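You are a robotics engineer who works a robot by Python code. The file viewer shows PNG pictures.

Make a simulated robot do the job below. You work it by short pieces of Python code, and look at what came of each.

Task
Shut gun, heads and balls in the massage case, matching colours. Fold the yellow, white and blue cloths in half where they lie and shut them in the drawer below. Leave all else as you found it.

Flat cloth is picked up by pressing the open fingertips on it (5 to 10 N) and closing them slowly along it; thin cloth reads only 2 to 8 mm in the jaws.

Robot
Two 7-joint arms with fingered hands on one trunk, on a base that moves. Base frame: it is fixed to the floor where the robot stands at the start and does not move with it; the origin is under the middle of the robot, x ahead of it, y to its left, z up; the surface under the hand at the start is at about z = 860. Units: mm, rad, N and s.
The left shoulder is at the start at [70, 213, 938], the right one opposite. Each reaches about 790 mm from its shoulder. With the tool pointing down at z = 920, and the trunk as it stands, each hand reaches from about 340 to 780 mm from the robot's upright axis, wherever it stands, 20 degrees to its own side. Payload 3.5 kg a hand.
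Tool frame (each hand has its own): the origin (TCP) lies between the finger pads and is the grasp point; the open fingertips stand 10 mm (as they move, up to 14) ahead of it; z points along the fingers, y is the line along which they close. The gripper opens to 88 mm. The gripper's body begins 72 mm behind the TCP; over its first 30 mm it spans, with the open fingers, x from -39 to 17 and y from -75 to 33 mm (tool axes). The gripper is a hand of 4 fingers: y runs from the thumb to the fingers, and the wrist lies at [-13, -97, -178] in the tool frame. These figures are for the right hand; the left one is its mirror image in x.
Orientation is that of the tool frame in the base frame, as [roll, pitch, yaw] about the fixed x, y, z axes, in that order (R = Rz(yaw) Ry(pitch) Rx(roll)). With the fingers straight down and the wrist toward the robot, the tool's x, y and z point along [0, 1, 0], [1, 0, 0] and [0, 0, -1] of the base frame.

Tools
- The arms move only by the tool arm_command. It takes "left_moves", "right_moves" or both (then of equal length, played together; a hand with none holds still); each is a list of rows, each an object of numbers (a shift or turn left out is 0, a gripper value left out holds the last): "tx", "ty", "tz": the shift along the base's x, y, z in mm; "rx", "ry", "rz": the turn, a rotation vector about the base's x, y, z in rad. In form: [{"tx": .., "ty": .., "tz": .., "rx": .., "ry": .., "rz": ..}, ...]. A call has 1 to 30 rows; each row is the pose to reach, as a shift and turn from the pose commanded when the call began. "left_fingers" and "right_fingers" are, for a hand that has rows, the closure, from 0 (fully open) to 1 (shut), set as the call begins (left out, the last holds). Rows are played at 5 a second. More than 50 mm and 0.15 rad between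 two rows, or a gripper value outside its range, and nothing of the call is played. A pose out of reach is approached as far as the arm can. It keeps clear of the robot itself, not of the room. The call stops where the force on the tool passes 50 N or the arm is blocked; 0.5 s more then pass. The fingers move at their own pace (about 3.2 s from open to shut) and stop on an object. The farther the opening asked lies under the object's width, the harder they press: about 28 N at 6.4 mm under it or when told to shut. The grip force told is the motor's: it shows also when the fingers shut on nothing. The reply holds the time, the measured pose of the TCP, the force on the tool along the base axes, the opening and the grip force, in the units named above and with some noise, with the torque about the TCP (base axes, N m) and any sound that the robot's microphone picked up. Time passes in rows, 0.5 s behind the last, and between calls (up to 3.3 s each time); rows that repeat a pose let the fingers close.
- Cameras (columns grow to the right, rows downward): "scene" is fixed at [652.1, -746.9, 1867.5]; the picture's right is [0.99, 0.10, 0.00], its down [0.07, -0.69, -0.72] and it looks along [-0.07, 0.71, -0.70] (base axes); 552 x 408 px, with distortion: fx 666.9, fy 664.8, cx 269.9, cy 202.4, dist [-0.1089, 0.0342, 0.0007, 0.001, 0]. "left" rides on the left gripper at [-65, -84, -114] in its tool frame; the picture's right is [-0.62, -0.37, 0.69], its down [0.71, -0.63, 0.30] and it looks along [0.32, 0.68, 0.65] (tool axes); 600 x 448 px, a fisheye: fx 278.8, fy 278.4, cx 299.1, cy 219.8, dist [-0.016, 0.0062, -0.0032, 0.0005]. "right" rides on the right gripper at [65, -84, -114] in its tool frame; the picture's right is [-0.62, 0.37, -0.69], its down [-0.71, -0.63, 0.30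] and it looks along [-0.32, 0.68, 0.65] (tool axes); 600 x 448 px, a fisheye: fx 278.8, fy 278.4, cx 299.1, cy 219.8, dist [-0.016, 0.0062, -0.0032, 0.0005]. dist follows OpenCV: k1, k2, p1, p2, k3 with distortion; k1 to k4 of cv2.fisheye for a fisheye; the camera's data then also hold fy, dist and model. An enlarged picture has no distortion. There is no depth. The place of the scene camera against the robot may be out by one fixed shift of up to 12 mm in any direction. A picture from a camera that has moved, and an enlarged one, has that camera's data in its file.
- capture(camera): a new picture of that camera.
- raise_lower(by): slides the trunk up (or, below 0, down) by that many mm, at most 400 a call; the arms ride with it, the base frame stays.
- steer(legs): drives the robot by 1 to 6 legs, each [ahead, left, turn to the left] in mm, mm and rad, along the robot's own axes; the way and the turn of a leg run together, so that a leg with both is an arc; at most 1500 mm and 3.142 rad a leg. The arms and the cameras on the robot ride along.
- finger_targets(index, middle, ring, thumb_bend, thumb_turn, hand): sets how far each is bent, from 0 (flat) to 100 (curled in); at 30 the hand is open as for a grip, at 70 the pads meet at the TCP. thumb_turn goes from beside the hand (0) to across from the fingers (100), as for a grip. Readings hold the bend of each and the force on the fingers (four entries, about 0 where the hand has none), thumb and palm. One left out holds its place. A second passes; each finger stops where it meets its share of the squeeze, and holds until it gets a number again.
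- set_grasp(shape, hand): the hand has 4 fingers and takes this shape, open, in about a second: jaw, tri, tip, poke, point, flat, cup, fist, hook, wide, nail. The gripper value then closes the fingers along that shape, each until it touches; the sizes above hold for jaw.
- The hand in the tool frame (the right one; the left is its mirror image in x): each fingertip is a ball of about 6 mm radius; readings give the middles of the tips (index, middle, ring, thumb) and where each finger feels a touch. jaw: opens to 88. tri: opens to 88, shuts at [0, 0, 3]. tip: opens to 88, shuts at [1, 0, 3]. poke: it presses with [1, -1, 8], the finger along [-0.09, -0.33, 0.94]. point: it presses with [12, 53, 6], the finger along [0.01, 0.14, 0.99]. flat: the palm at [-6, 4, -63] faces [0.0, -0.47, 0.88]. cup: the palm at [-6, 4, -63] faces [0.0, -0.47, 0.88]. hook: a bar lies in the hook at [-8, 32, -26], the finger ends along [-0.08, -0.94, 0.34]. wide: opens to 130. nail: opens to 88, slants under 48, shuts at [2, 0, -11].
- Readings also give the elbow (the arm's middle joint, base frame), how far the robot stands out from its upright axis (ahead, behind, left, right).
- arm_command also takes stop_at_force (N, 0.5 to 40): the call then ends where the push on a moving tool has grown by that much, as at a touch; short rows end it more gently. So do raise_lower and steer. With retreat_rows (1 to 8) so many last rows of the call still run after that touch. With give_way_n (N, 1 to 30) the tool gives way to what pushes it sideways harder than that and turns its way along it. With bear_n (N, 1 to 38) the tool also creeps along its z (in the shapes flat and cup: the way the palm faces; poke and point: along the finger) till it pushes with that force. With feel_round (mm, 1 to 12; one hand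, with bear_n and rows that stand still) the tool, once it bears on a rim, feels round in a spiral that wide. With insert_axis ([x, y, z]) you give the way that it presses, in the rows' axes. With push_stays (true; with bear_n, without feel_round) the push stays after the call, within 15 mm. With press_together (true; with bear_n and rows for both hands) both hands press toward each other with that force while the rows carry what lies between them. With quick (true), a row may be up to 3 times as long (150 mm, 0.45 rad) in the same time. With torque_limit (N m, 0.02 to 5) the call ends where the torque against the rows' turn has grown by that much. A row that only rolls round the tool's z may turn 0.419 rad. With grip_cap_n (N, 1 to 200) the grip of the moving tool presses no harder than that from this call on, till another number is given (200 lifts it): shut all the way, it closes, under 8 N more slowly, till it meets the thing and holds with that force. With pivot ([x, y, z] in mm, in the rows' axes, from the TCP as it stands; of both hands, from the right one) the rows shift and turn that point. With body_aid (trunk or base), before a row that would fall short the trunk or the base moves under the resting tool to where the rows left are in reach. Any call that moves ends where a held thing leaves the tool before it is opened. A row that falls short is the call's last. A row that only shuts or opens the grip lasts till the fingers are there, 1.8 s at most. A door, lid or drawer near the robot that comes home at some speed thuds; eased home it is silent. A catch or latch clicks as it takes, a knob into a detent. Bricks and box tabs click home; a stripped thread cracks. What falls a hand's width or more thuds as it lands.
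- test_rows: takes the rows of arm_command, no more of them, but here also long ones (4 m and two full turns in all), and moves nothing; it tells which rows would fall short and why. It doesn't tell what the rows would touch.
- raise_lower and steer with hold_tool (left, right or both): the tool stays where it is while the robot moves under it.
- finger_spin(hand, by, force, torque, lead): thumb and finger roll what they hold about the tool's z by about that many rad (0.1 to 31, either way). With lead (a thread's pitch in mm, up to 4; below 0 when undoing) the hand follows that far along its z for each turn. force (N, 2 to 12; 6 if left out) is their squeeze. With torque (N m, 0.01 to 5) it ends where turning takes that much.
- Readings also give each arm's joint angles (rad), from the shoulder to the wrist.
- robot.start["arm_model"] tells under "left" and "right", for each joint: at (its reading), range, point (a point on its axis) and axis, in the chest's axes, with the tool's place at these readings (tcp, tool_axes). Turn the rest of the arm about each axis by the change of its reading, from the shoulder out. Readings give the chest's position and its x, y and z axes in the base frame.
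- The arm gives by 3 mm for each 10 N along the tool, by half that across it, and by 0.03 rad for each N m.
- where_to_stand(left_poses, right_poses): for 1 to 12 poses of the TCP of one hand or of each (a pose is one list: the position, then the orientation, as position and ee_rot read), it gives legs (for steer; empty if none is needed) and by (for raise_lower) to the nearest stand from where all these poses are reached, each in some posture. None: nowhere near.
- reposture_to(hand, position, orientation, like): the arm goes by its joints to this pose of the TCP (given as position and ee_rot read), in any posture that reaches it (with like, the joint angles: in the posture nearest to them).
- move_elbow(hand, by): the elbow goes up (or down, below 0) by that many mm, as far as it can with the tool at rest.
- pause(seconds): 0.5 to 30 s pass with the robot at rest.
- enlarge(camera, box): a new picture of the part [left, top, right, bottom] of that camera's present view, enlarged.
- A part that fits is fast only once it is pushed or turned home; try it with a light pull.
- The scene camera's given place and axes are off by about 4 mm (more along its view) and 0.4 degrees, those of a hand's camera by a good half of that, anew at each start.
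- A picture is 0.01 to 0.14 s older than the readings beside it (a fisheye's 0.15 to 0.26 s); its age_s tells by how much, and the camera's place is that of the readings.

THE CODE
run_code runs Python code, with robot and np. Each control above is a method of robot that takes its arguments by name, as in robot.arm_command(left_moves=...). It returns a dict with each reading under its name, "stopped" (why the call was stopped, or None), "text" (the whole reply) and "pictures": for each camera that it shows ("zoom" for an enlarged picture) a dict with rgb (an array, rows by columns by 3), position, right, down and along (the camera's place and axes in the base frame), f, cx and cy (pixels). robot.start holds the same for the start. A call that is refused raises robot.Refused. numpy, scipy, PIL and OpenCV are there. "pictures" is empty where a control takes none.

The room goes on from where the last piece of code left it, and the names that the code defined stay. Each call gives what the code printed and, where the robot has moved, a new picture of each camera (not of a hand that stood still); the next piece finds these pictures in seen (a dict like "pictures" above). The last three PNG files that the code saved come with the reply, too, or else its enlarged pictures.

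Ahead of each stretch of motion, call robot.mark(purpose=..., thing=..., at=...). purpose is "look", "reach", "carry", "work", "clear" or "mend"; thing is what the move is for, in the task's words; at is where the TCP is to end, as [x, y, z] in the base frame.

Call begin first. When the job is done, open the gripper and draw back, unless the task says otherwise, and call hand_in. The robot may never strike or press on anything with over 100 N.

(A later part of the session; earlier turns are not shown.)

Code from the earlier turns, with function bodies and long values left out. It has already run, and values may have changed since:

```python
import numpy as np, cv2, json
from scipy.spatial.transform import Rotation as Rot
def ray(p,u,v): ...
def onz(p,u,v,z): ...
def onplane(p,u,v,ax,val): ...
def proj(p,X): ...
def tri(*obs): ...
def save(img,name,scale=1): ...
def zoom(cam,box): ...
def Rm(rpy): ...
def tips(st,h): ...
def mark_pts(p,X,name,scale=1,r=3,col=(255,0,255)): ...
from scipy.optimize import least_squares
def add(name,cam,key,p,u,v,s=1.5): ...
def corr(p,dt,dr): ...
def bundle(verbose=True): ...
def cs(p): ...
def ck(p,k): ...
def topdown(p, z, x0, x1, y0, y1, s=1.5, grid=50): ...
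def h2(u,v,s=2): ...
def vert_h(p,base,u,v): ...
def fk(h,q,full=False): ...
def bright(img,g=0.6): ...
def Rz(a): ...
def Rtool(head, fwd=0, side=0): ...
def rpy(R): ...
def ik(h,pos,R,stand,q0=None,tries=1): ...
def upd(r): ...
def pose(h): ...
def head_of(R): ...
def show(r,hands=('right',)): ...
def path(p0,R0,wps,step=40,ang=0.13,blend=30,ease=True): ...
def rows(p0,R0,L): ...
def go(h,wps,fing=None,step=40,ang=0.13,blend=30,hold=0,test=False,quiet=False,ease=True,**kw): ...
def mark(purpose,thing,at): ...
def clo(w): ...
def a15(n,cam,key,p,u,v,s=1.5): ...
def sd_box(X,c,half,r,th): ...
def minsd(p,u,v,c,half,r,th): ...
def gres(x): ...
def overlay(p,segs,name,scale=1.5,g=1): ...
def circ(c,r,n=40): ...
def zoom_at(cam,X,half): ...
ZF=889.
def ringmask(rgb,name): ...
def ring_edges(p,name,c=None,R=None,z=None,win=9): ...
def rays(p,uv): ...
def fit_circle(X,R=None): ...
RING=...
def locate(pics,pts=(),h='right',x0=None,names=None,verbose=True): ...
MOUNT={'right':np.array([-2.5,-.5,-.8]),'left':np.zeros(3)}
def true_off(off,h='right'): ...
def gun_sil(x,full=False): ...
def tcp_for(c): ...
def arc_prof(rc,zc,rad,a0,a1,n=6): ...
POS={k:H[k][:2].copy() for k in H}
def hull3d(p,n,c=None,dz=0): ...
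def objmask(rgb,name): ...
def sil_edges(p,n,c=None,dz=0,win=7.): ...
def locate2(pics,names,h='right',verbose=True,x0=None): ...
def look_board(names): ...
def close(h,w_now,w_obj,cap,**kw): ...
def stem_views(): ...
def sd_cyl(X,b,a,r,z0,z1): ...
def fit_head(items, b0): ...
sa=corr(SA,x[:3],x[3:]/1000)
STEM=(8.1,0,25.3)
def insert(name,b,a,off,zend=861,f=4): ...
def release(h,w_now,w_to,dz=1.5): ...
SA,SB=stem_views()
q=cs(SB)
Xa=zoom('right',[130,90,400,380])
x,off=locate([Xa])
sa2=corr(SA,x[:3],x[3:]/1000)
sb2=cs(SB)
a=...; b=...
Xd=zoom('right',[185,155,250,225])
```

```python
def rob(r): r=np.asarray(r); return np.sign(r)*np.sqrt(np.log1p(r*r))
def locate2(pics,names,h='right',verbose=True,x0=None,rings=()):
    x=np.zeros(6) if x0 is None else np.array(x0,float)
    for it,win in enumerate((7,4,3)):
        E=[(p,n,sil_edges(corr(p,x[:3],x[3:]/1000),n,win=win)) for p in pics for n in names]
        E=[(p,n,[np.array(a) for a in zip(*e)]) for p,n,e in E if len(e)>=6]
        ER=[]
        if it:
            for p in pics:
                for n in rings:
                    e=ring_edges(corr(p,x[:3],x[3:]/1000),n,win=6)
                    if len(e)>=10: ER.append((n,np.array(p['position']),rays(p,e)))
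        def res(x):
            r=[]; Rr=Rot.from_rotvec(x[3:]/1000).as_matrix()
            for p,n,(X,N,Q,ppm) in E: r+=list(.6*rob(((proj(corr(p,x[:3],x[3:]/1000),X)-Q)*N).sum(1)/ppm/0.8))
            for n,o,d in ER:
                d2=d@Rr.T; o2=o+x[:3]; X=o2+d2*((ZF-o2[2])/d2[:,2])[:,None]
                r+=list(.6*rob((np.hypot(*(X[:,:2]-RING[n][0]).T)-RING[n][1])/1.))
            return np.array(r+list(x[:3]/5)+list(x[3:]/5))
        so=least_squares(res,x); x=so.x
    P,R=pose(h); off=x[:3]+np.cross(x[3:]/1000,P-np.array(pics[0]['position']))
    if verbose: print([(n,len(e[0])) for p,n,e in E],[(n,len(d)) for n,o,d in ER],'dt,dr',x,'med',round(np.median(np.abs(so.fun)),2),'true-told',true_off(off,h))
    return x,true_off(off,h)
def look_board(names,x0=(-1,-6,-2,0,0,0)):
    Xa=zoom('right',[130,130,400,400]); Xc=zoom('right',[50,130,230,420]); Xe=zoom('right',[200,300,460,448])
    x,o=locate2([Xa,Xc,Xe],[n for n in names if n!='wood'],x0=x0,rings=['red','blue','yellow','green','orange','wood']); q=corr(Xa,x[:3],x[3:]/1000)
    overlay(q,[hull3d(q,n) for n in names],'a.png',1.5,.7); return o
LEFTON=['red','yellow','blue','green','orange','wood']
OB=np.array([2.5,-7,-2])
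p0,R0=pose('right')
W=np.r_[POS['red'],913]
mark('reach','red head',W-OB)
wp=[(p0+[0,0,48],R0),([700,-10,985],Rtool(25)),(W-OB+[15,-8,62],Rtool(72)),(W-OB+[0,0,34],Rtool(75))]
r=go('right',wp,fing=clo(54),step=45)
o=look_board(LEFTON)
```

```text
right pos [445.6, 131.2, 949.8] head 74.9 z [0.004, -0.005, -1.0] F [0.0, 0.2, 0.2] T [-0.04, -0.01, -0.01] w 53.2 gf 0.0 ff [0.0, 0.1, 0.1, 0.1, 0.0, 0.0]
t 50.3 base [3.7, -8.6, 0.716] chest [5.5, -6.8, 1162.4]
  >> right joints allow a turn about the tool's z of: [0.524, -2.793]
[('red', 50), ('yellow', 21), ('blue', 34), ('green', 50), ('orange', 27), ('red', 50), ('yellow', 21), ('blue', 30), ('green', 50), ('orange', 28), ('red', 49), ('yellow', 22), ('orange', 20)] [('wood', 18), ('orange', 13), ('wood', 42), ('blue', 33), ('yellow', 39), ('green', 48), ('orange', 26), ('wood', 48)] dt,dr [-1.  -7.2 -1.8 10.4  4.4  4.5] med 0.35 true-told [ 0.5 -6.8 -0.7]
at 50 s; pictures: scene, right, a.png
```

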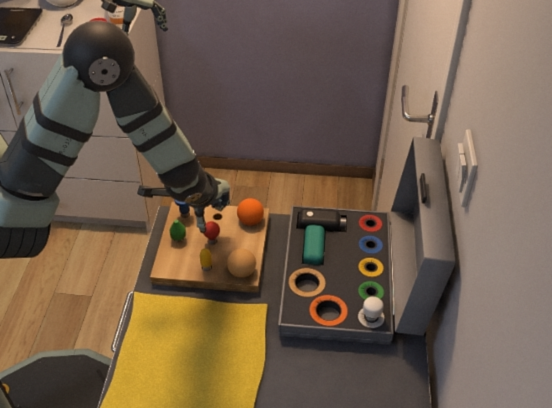

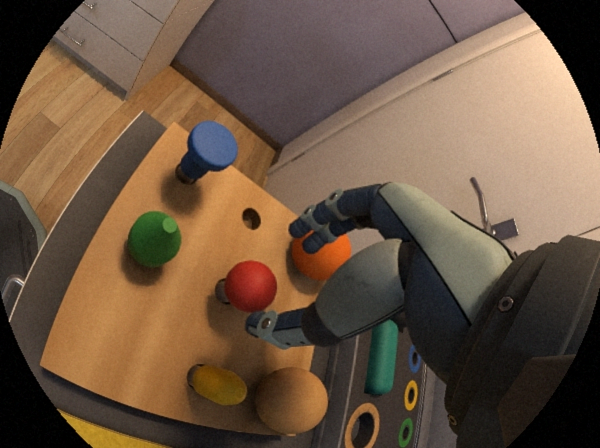

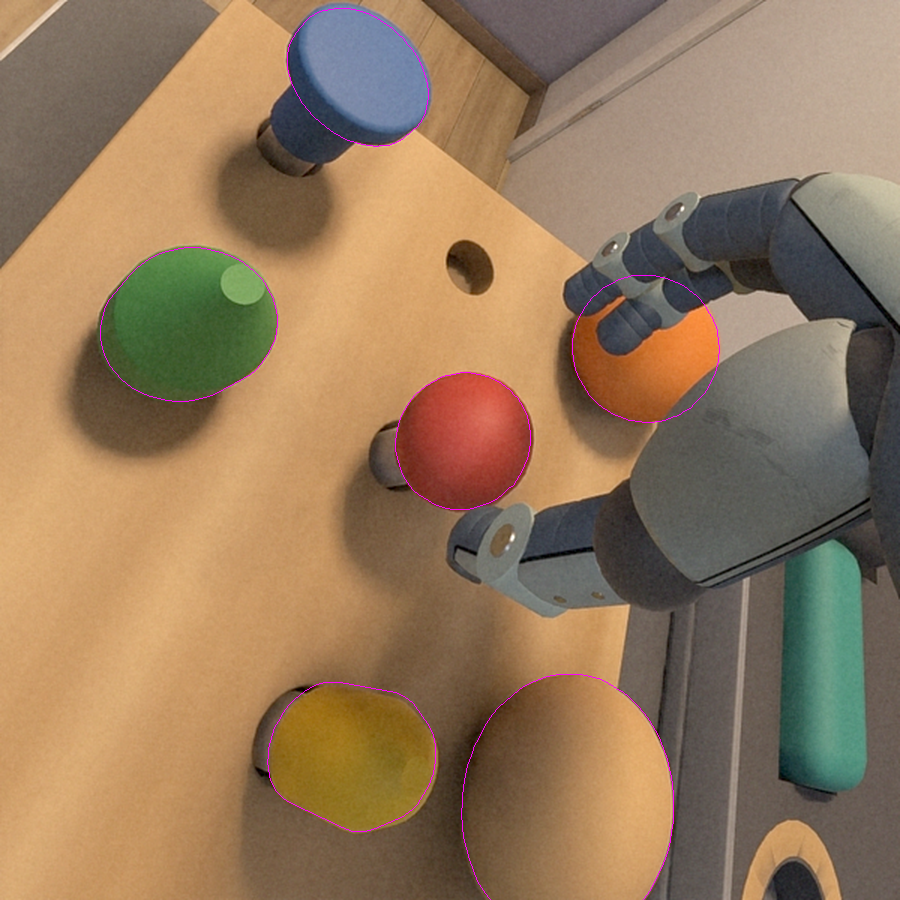

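```python
Rr_=pose('right')[1]; o=o+Rr_@(np.array([-3.5,-.2,.8])-MOUNT['right']); MOUNT['right']=np.array([-3.5,-.2,.8]); print(o)
mark('reach','red head',W-o)
r=go('right',[(W-o,Rtool(75))],step=18)
r=close('right',53,32,14)
Xa=zoom('right',[200,170,380,380]); save(bright(Xa['rgb'],.7),'a.png',1.3)
p0,R0=pose('right')
HT=np.r_[RING['red'][0],950]+[0,3,5]
wp=[(p0+[0,0,75],R0),([600,160,992],Rtool(50)),(HT+[-10,0,28],Rtool(29)),(HT,Rtool(28))]
go('right',wp,test=True)
```

```text
[ 1.5 -6.8 -2.3]
right pos [446.2, 131.7, 915.3] head 74.9 z [-0.008, 0.004, -1.0] F [0.1, -0.3, 0.1] T [0.04, 0.02, 0.01] w 53.2 gf 0.0 ff [0.0, 0.2, 0.0, 0.0, 0.0, 0.0]
t 51.4 base [3.7, -8.6, 0.716] chest [5.5, -6.8, 1162.4]
  >> right joints allow a turn about the tool's z of: [0.524, -2.793]
right pos [446.8, 131.6, 914.6] head 74.9 z [-0.006, 0.003, -1.0] F [0.3, -0.2, 0.1] T [0.03, 0.03, 0.02] w 26.0 gf 14.3 ff [6.8, 6.2, 0.1, 0.0, 12.4, 0.1]
t 53.9 base [3.7, -8.6, 0.716] chest [5.6, -6.7, 1162.4]
  >> right joints allow a turn about the tool's z of: [0.524, -2.793]
[[7.1, 17.8, 3.1], [-7.9, 18.2, 3.8], [-21.0, -6.0, -54.1], [0.4, -20.7, 2.0]]
12 rows: every row is in reach
right fingertips at the last pose, as now bent (base frame): [[770.0, 213.0, 952.0], [777.0, 200.0, 952.0], [762.0, 177.0, 1009.0], [739.0, 188.0, 953.0]]
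at 54 s; pictures: scene, right, a.png
```

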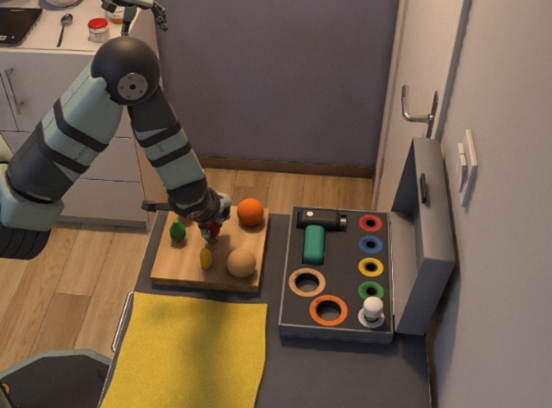

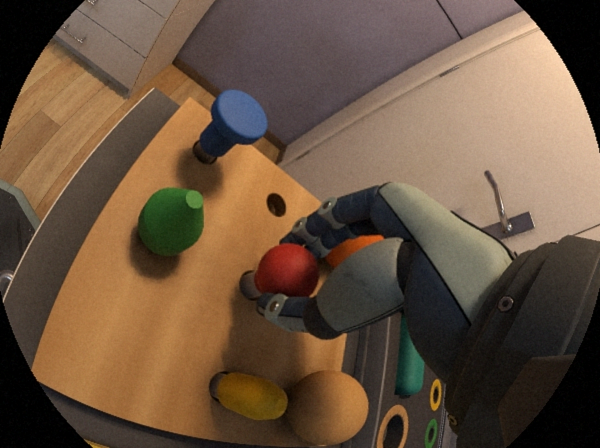

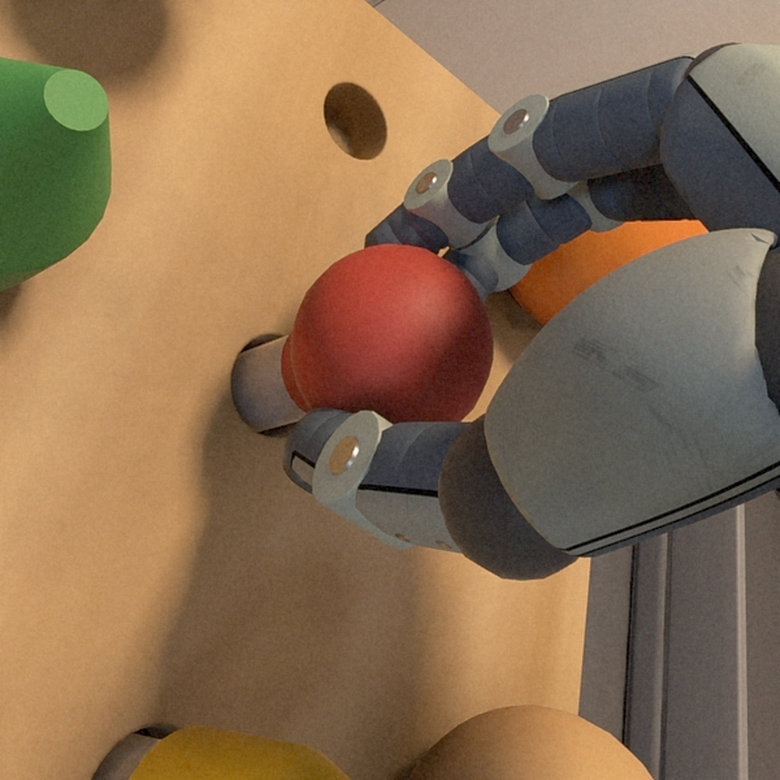

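```python
mark('carry','red head',HT-[0,0,33])
r=go('right',wp,step=42,blend=25); print(r['right_fingertips'],r['right_joint angles'])
def stem_views(dz=-38):
    P,R=pose('right'); c=P+[0,0,dz]
    A=zoom_at('right',c,55); B=zoom_at('scene',c,32)
    save(bright(A['rgb'],.6),'a.png',1.5); save(bright(B['rgb'],.6),'b.png',1.6); return A,B
def look_case():
    Xa=zoom('right',[150,130,400,380]); Xb=zoom('right',[150,270,470,448]); Xc=zoom('right',[30,100,230,400])
    return locate([Xa,Xb,Xc],x0=[-1,-2,-5,0,0,0])
x,off=look_case(); SA,SB=stem_views()
```

```text
right pos [757.4, 197.9, 955.1] head 28.1 z [0.001, -0.002, -1.0] F [0.1, -0.2, -0.2] T [0.03, 0.03, 0.01] w 26.0 gf 14.0 ff [6.6, 6.2, 0.0, 0.1, 12.3, 0.0]
t 57.3 base [3.7, -8.6, 0.716] chest [6.2, -6.3, 1162.3]
  >> right joints allow a turn about the tool's z of: [0.873, -0.698]
[[7.1, 17.8, 3.1], [-7.9, 18.2, 3.8], [-21.5, -3.4, -55.9], [0.4, -20.7, 2.0]] [2.016, 0.161, -0.182, 0.983, -0.077, -0.377, 0.089]
rings [('red', 40), ('blue', 48), ('yellow', 10), ('red', 40), ('blue', 48), ('yellow', 48), ('green', 48), ('red', 37), ('blue', 48), ('yellow', 48), ('green', 48), ('orange', 21), ('wood', 19)] dt,dr [ 1.  -1.5 -6.4 -9.  -7.7  6.5] rms 0.36 TCP seen-told [ 2.  -1.8 -5.4]
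at 57 s; pictures: scene, right, a.png, b.png
```

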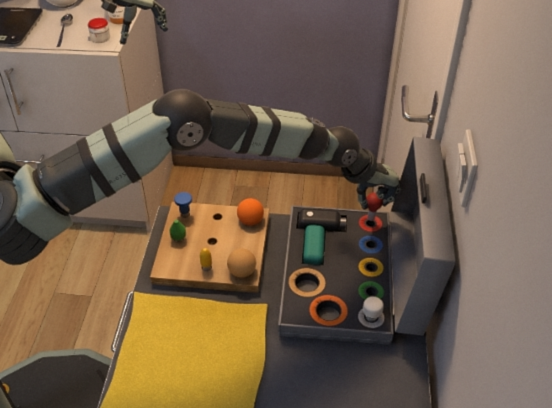

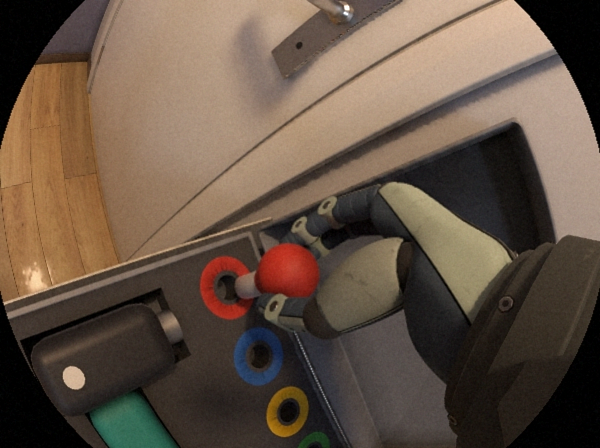

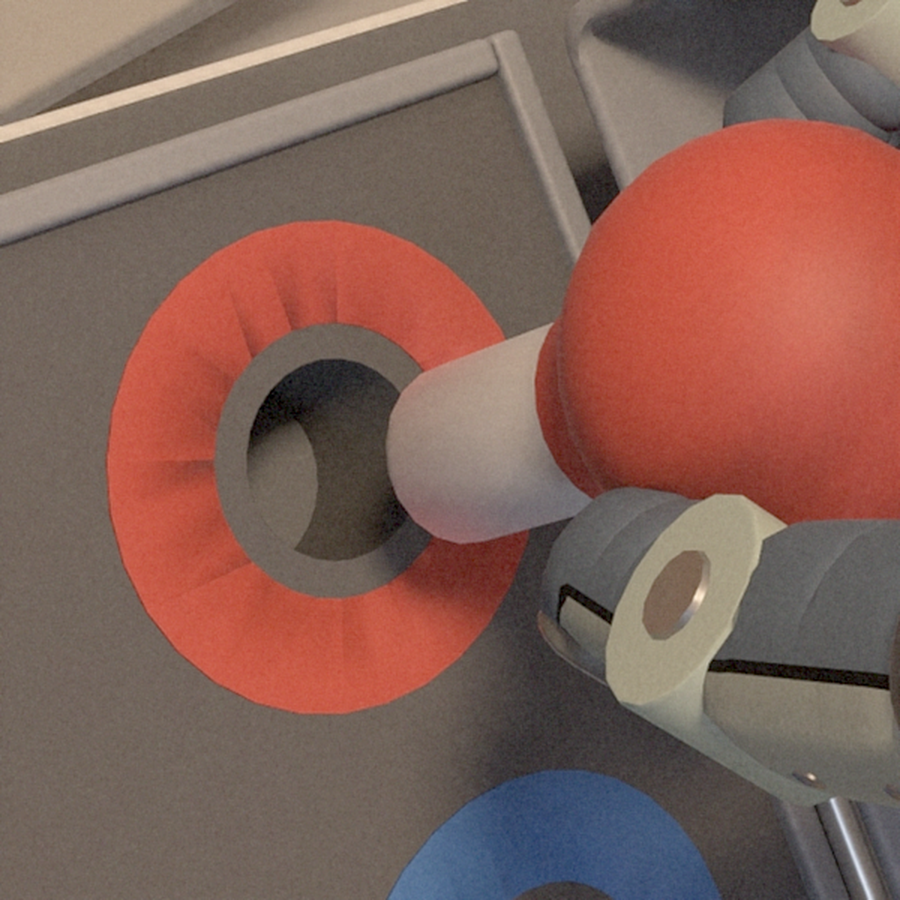

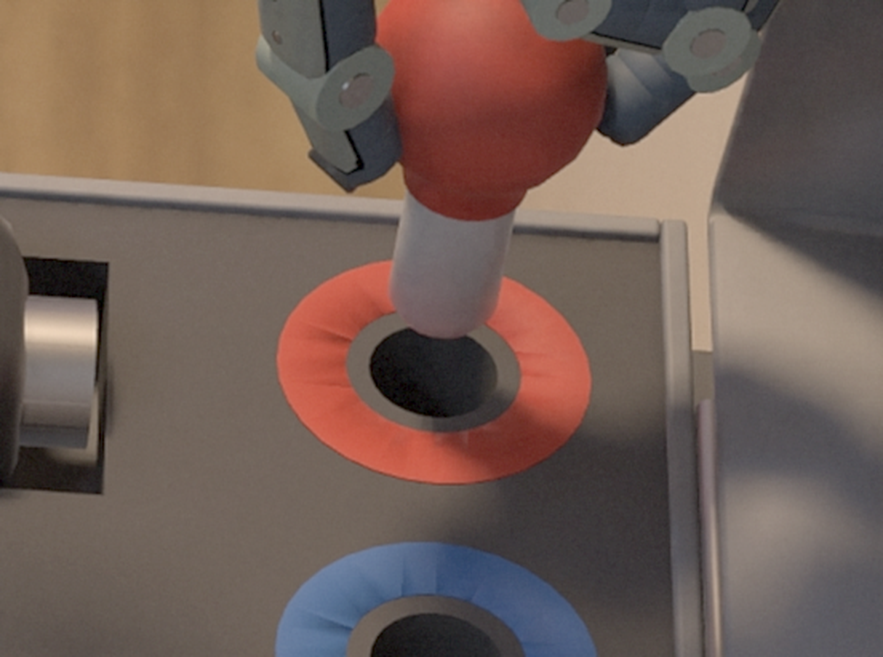

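```python
sa=corr(SA,x[:3],x[3:]/1000); sb=cs(SB)
b,a=fit_head([(sa,1.5,[(440,365),(540,328),(490,538),(565,518),(387,445),(395,490),(425,528),(460,542),(402,392)],STEM),
 (sa,1.5,[(600,217),(680,142),(770,119),(860,131),(565,300)],(17.2,45.1,45.1)),
 (sb,1.6,[(513,220),(503,275),(404,205),(392,270),(398,315),(445,338),(485,322)],STEM),
 (sb,1.6,[(606,80),(585,145),(550,178),(385,15)],(17.2,45.1,45.1))],[759,194,903])
if np.linalg.norm(b[:2]-RING['red'][0])<8 and a[2]>.99:
    r=insert('red',b,a,off,zend=866)
    SA,SB=stem_views(-25)
```

```text
stem end [758.2 192.6 906.1] tilt deg [1.9 2.4] res [-0.4 -0.3 -0.1 -0.  -1.  -1.  -0.8 -0.3 -0.8  0.2  0.4  0.1 -0.1  0.1 -0.5 -0.5  0.1  0.1 -0.   0.1 -0.6 -0.4  0.2  0.6 -0.8]
right pos [756.4, 198.7, 914.8] head 28.1 z [0.034, 0.036, -0.999] F [0.0, -0.1, 0.2] T [-0.01, 0.02, 0.01] w 19.2 gf 14.4 ff [4.1, 2.7, 0.0, 0.0, 7.5, 0.1]
t 59.6 base [3.7, -8.6, 0.716] chest [6.4, -6.3, 1162.3]
  >> right joints allow a turn about the tool's z of: [1.047, -0.698]
stem end now about [758.6 195.2 865.7]
at 60 s; pictures: scene, right, a.png, b.png
```

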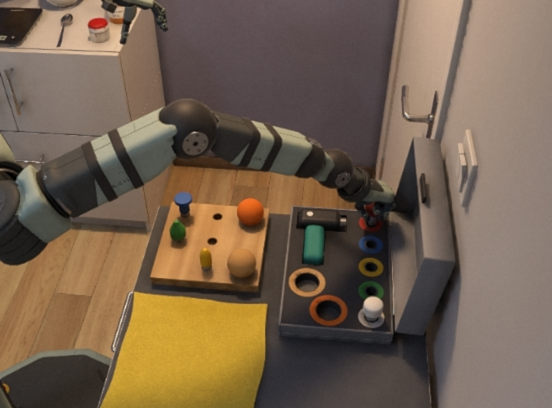

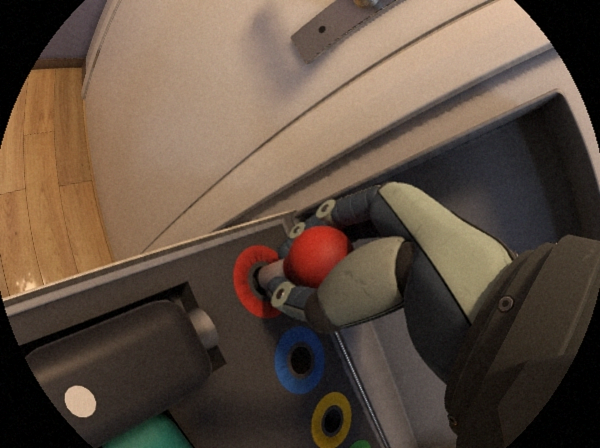

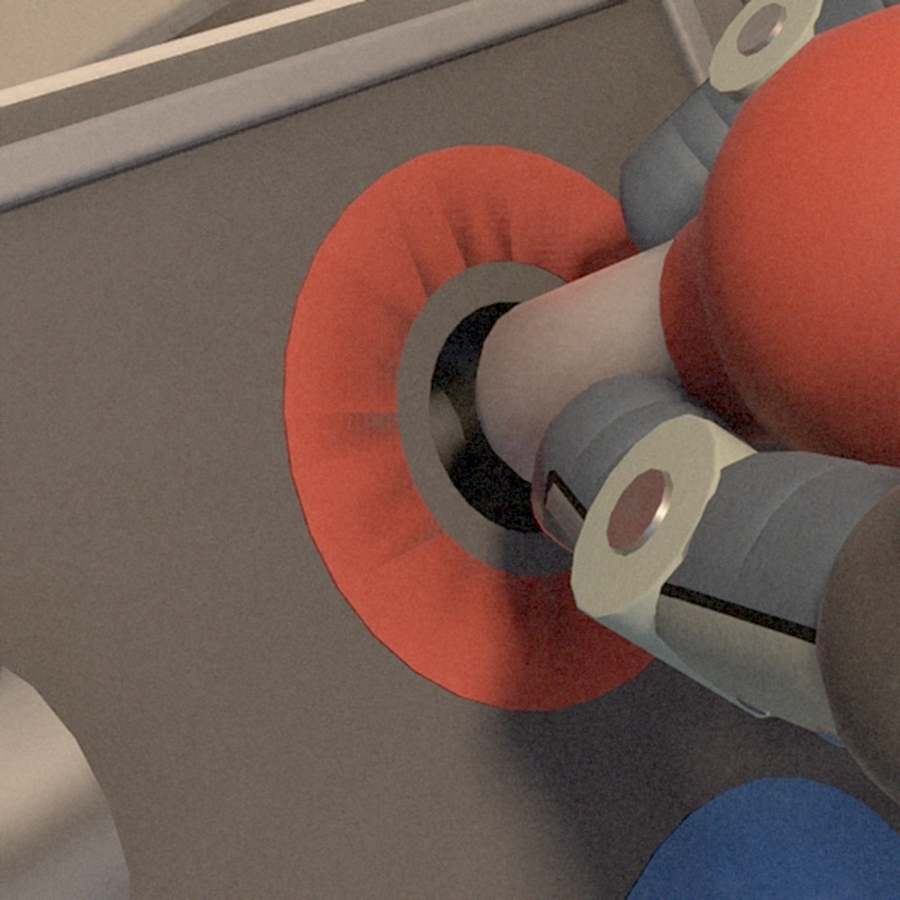

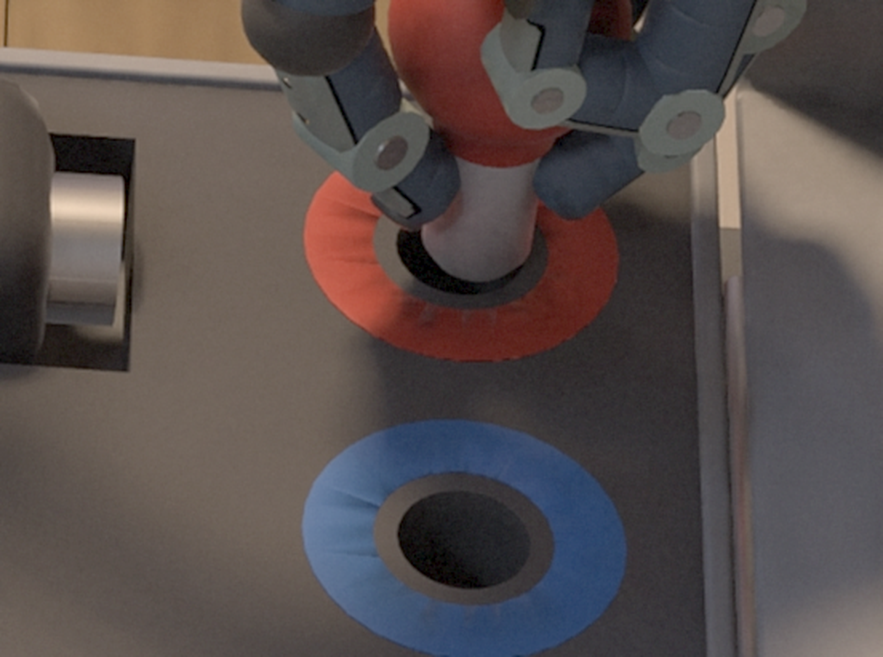

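```python
print(r['right_fingertips'])
x,off=look_case()
sa=corr(SA,x[:3],x[3:]/1000); sb=cs(SB)
b,a=fit_head([(sa,1.5,[(540,296),(650,249),(477,390),(483,345),(487,440),(520,475)],STEM),
 (sa,1.5,[(710,175),(750,100),(820,35),(890,9)],(17.2,45.1,45.1)),
 (sb,1.6,[(536,215),(422,235),(433,258),(480,282),(523,266),(531,245)],STEM),
 (sb,1.6,[(390,20),(400,75),(425,112),(632,20)],(17.2,45.1,45.1))],[759,194,890])
for nm,pic in (('hand',sa),('scene',sb)):
    E=ring_edges(pic,'red'); X=np.array([onz(pic,u,v,ZF) for u,v in E]); print(nm,len(E),fit_circle(X,23.05))
X=np.array([onz(sa,*h2(u,v,1.5),ZF) for u,v in [(430,395),(440,345),(470,312),(510,302),(437,450),(470,507),(520,532)]]); print('hole hand',fit_circle(X))
X=np.array([onz(sb,*h2(u,v,1.6),ZF) for u,v in [(398,530),(420,499),(465,490),(510,508),(530,545),(510,578),(465,588),(420,572)]]); print('blue hole scene',fit_circle(X))
```

```text
[[7.2, 12.1, 1.3], [-8.7, 11.7, 0.8], [-21.5, -3.4, -55.9], [0.5, -9.8, -0.3]]
rings [('red', 29), ('blue', 36), ('red', 33), ('blue', 48), ('yellow', 48), ('green', 48), ('white', 18), ('red', 29), ('blue', 48), ('yellow', 43), ('green', 48), ('white', 29)] dt,dr [ -1.3  -2.2  -5.6  -7.4 -10.2   6.9] rms 0.38 TCP seen-told [-0.  -2.3 -4.4]
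stem end [760.7 195.  889.7] tilt deg [-0.3  1.8] res [-0.1 -0.1 -0.4 -0.4 -0.2 -0.4  0.4  0.2  0.1 -0.2 -0.2  0.  -0.3  0.1 -0.1 -0.3 -0.4  0.2  0.8  0.4]
hand 29 (array([758.4, 194.7,  23.1]), np.float64(0.15947716332476658))
scene 15 (array([758.4, 194.7,  23.1]), np.float64(0.08241160634513331))
hole hand (array([758.1, 194.7,   9.5]), np.float64(0.0881552197453609))
blue hole scene (array([758.5, 136.6,   9.4]), np.float64(0.04298346566612492))
at 60 s; pictures: 136_zoom.png, 137_zoom.png, 138_zoom.png
```

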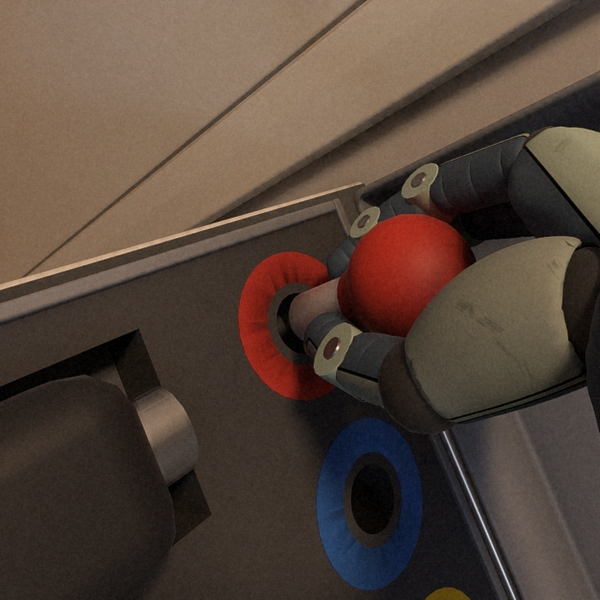

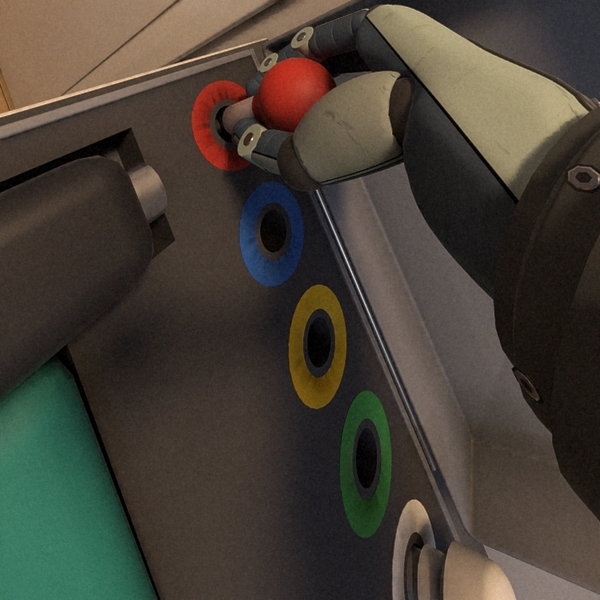

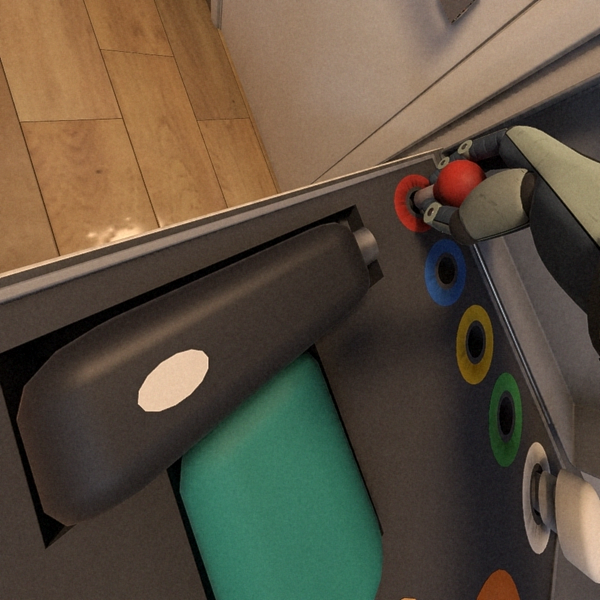

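```python
p0,R0=pose('right')
mark('mend','red head',p0+[-2.4,-.3,-11])
r=upd(robot.arm_command(right_moves=[{'tx':-2.5,'ty':-.3,'tz':0.3}])); show(r)
x,off=look_case(); SA,SB=stem_views(-20)
```

```text
right pos [754.3, 198.2, 915.5] head 28.1 z [0.035, 0.037, -0.999] F [0.1, -0.2, -0.1] T [0.02, 0.02, 0.01] w 13.6 gf 14.9 ff [6.4, 4.5, 0.1, 0.0, 9.6, 0.0]
t 60.2 base [3.7, -8.6, 0.716] chest [6.2, -6.3, 1162.3]
  >> right joints allow a turn about the tool's z of: [1.047, -0.698]
rings [('red', 27), ('blue', 24), ('red', 29), ('blue', 48), ('yellow', 48), ('green', 48), ('white', 16), ('red', 27), ('blue', 48), ('yellow', 45), ('green', 48), ('white', 27)] dt,dr [ -0.3  -2.1  -7.   -6.8 -10.4   7. ] rms 0.41 TCP seen-told [ 1.  -2.  -5.8]
at 60 s; pictures: scene, right, a.png, b.png
```

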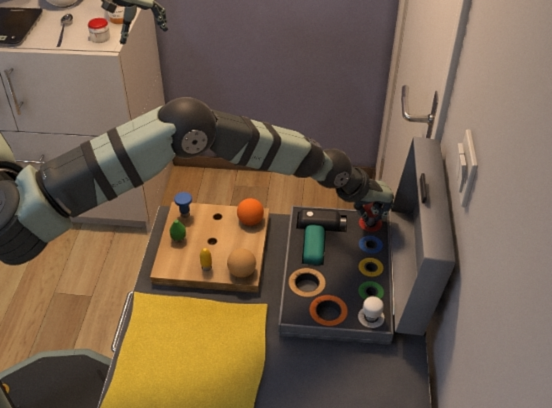

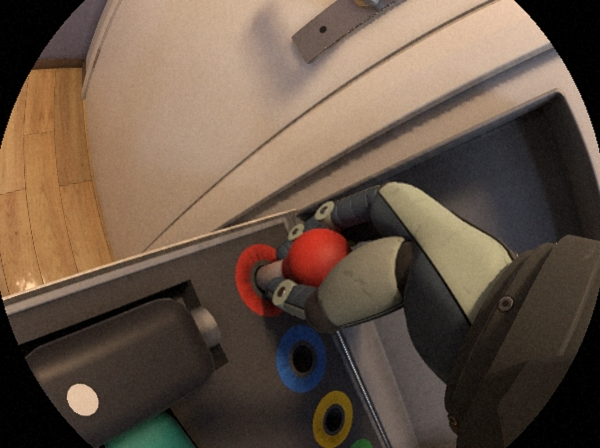

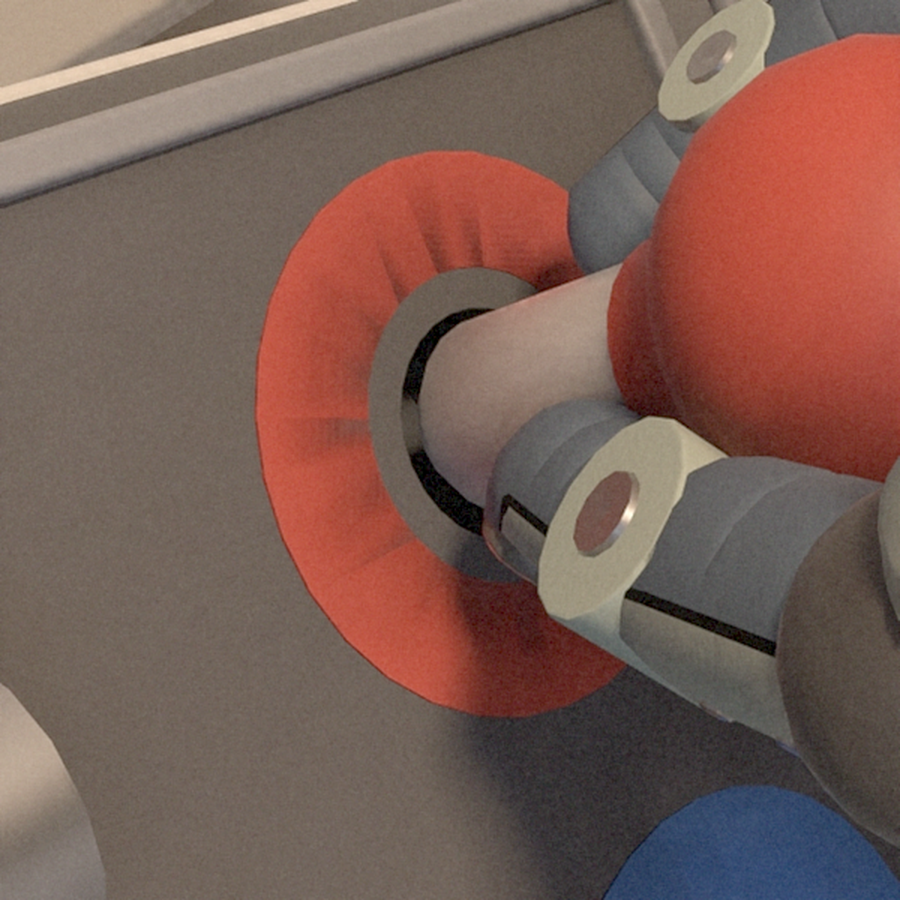

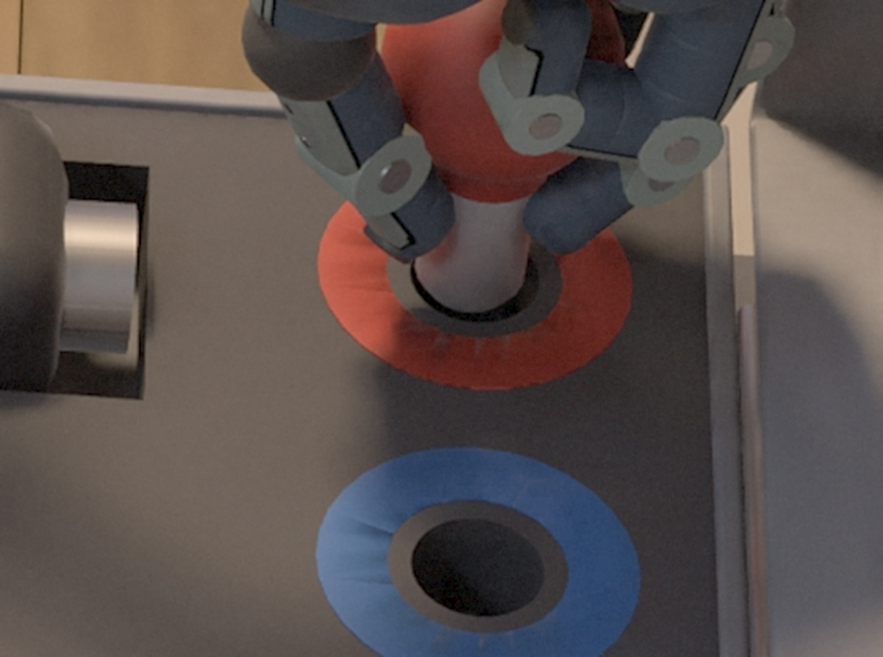

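```python
p0,R0=pose('right')
mark('carry','red head',p0+[0,0,-11])
r=upd(robot.arm_command(right_moves=[{'tx':.3*k/4,'tz':-2.8*k} for k in (1,2,3,4)],stop_at_force=3)); show(r)
SA,SB=stem_views(-15)
```

```text
right pos [754.1, 198.3, 904.5] head 28.1 z [0.034, 0.036, -0.999] F [0.0, -0.3, 0.5] T [0.01, 0.03, 0.01] w 13.6 gf 13.9 ff [6.6, 4.5, 0.0, 0.0, 10.1, 0.0]
t 61.3 base [3.7, -8.6, 0.716] chest [6.2, -6.3, 1162.3]
  >> right joints allow a turn about the tool's z of: [1.047, -0.698]
at 61 s; pictures: scene, right, a.png, b.png
```

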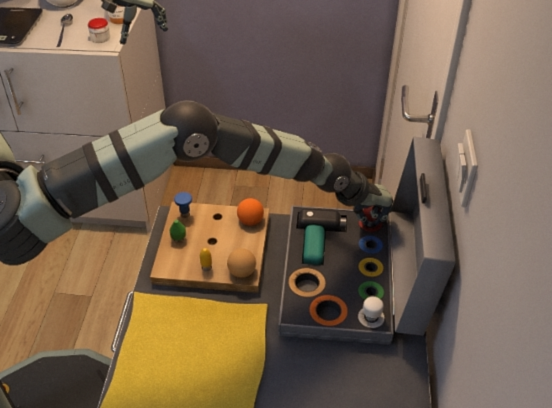

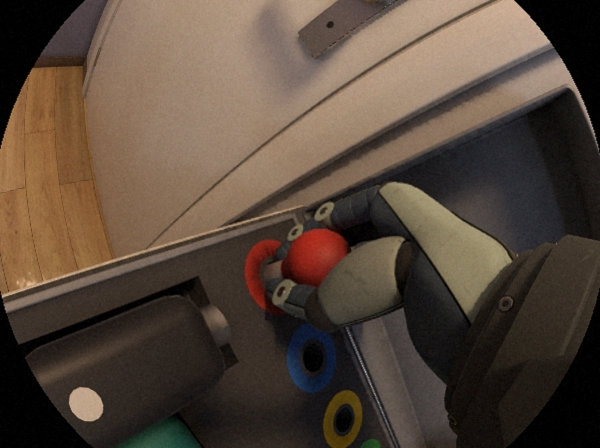

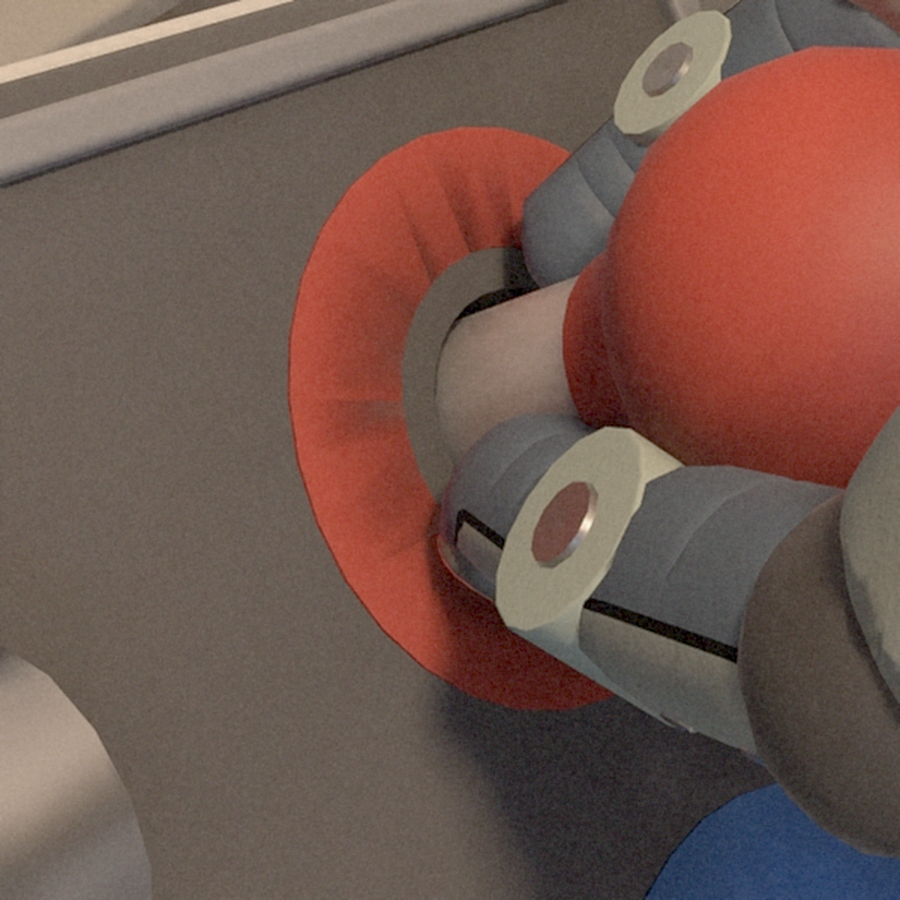

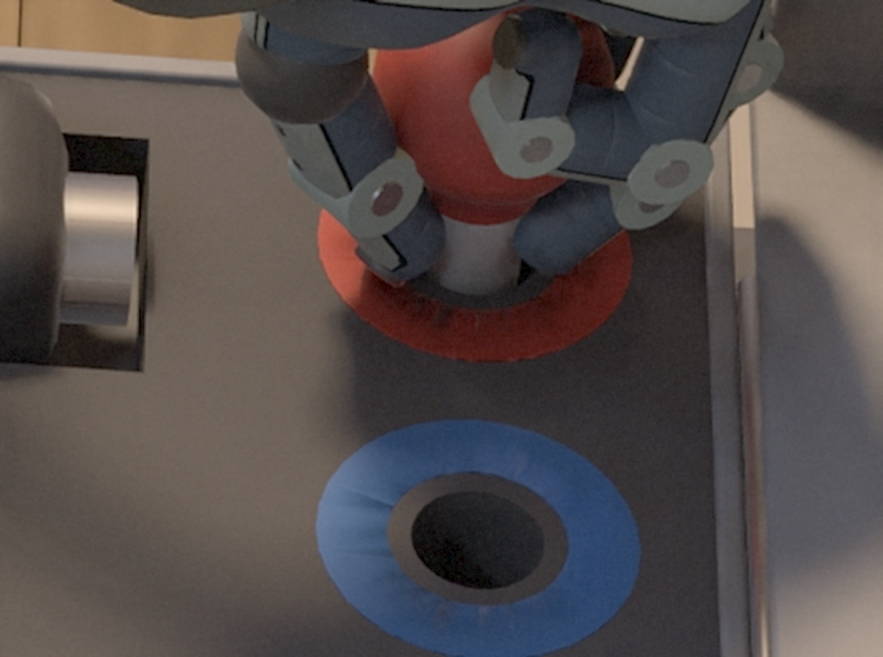

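```python
mark('clear','red head',pose('right')[0]+[0,0,55])
r=release('right',14,48,dz=4)
SA,SB=stem_views(-15)
q=cs(SB); overlay(q,[hull3d(q,'red',RING['red'][0],4.3)],'b.png',1.6,.6)
```

```text
right pos [753.9, 198.2, 907.9] head 28.0 z [0.035, 0.037, -0.999] F [0.0, 0.0, 0.1] T [-0.01, 0.01, -0.01] w 47.2 gf 0.1 ff [0.0, 0.1, 0.0, 0.0, 0.0, 0.0]
t 64.4 base [3.7, -8.6, 0.716] chest [6.2, -6.3, 1162.3]
  >> right joints allow a turn about the tool's z of: [1.047, -0.698]
at 64 s; pictures: scene, right, a.png, b.png
```

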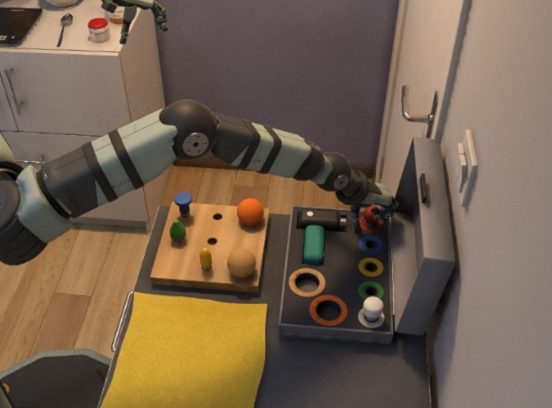

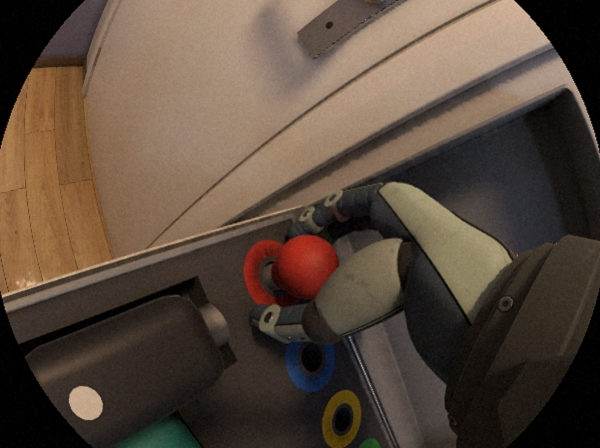

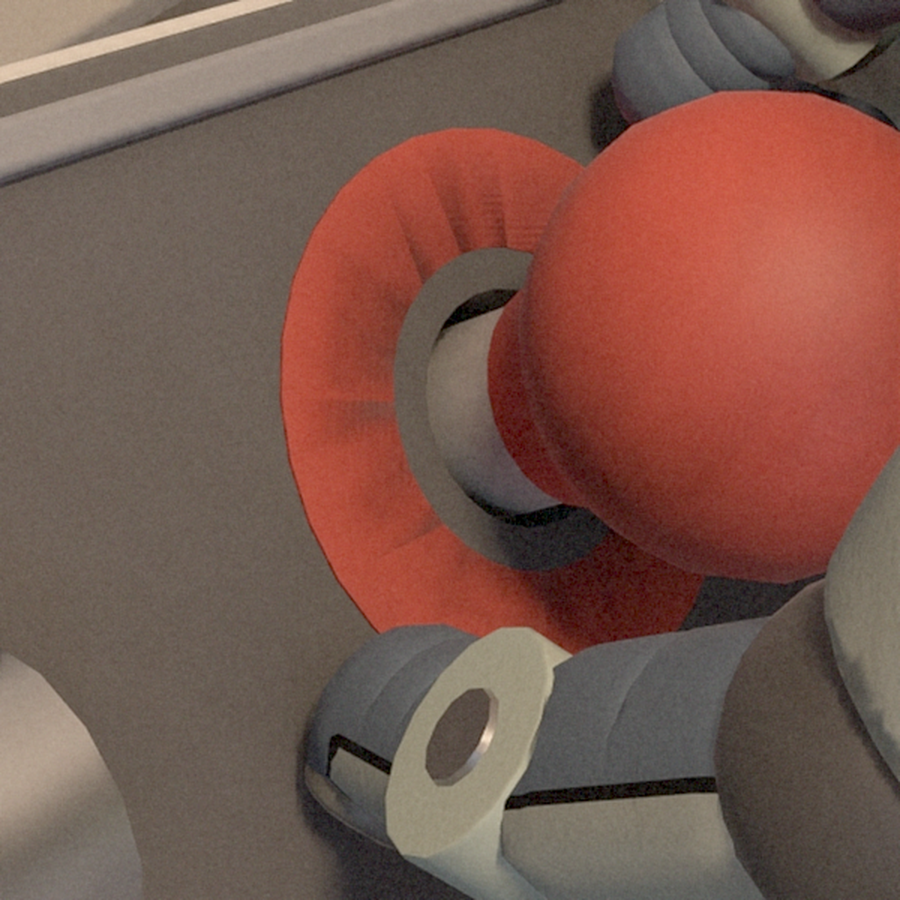

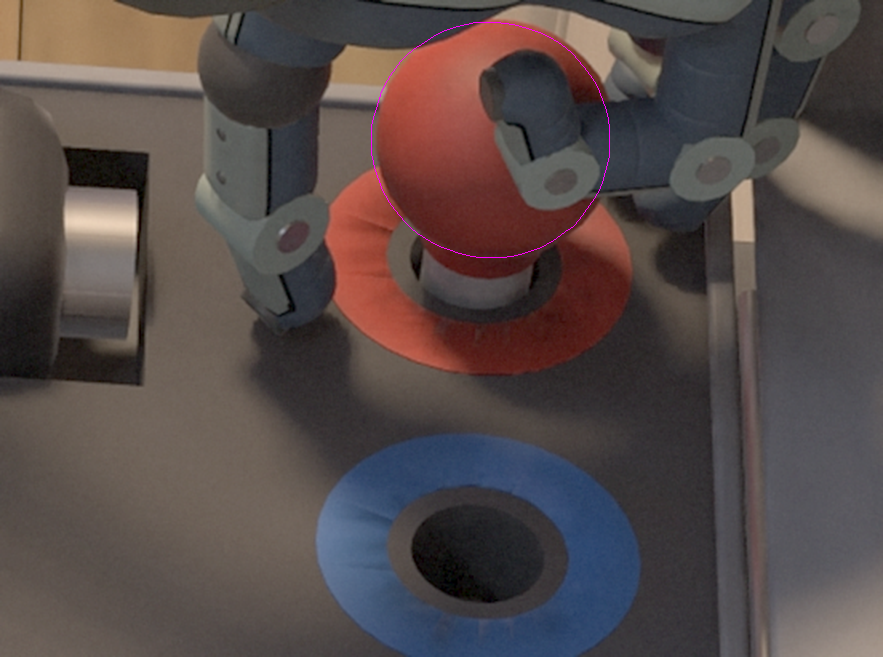

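```python
LEFTON=['yellow','blue','green','orange','wood']
OB=np.array([1.5,-6.8,-2.3])
p0,R0=pose('right')
W=np.r_[POS['yellow'],909]
mark('reach','yellow head',W-OB)
wp=[(p0+[0,0,52],R0),([700,180,985],Rtool(35)),(W-OB+[18,8,66],Rtool(76)),(W-OB+[0,0,36],Rtool(80))]
go('right',wp,test=True)
r=go('right',wp,fing=clo(44),step=45); print(r['right_joint angles'])
o=look_board(LEFTON)
```

```text
12 rows: every row is in reach
right fingertips at the last pose, as now bent (base frame): [[445.0, 94.0, 945.0], [459.0, 92.0, 945.0], [467.0, 54.0, 995.0], [442.0, 34.0, 945.0]]
right pos [446.9, 63.4, 947.8] head 80.3 z [-0.002, 0.002, -1.0] F [-0.1, -0.5, 0.3] T [0.04, 0.01, 0.0] w 43.6 gf 0.1 ff [0.1, 0.0, 0.0, 0.0, 0.1, 0.0]
t 67.1 base [3.7, -8.6, 0.716] chest [5.9, -6.9, 1162.8]
  >> right joints allow a turn about the tool's z of: [0.349, -2.443]
[2.646, 0.26, -0.475, 2.416, -0.621, 0.07, -1.185]
[('yellow', 40), ('green', 49), ('orange', 18), ('yellow', 40), ('blue', 26), ('green', 49), ('orange', 16), ('yellow', 40)] [('wood', 41), ('orange', 12), ('wood', 35), ('yellow', 32), ('green', 48), ('orange', 40), ('wood', 47)] dt,dr [-0.6 -6.1 -2.   8.4  6.8 -0.6] med 0.41 true-told [ 2.1 -6.  -2.8]
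at 67 s; pictures: scene, right, a.png
```

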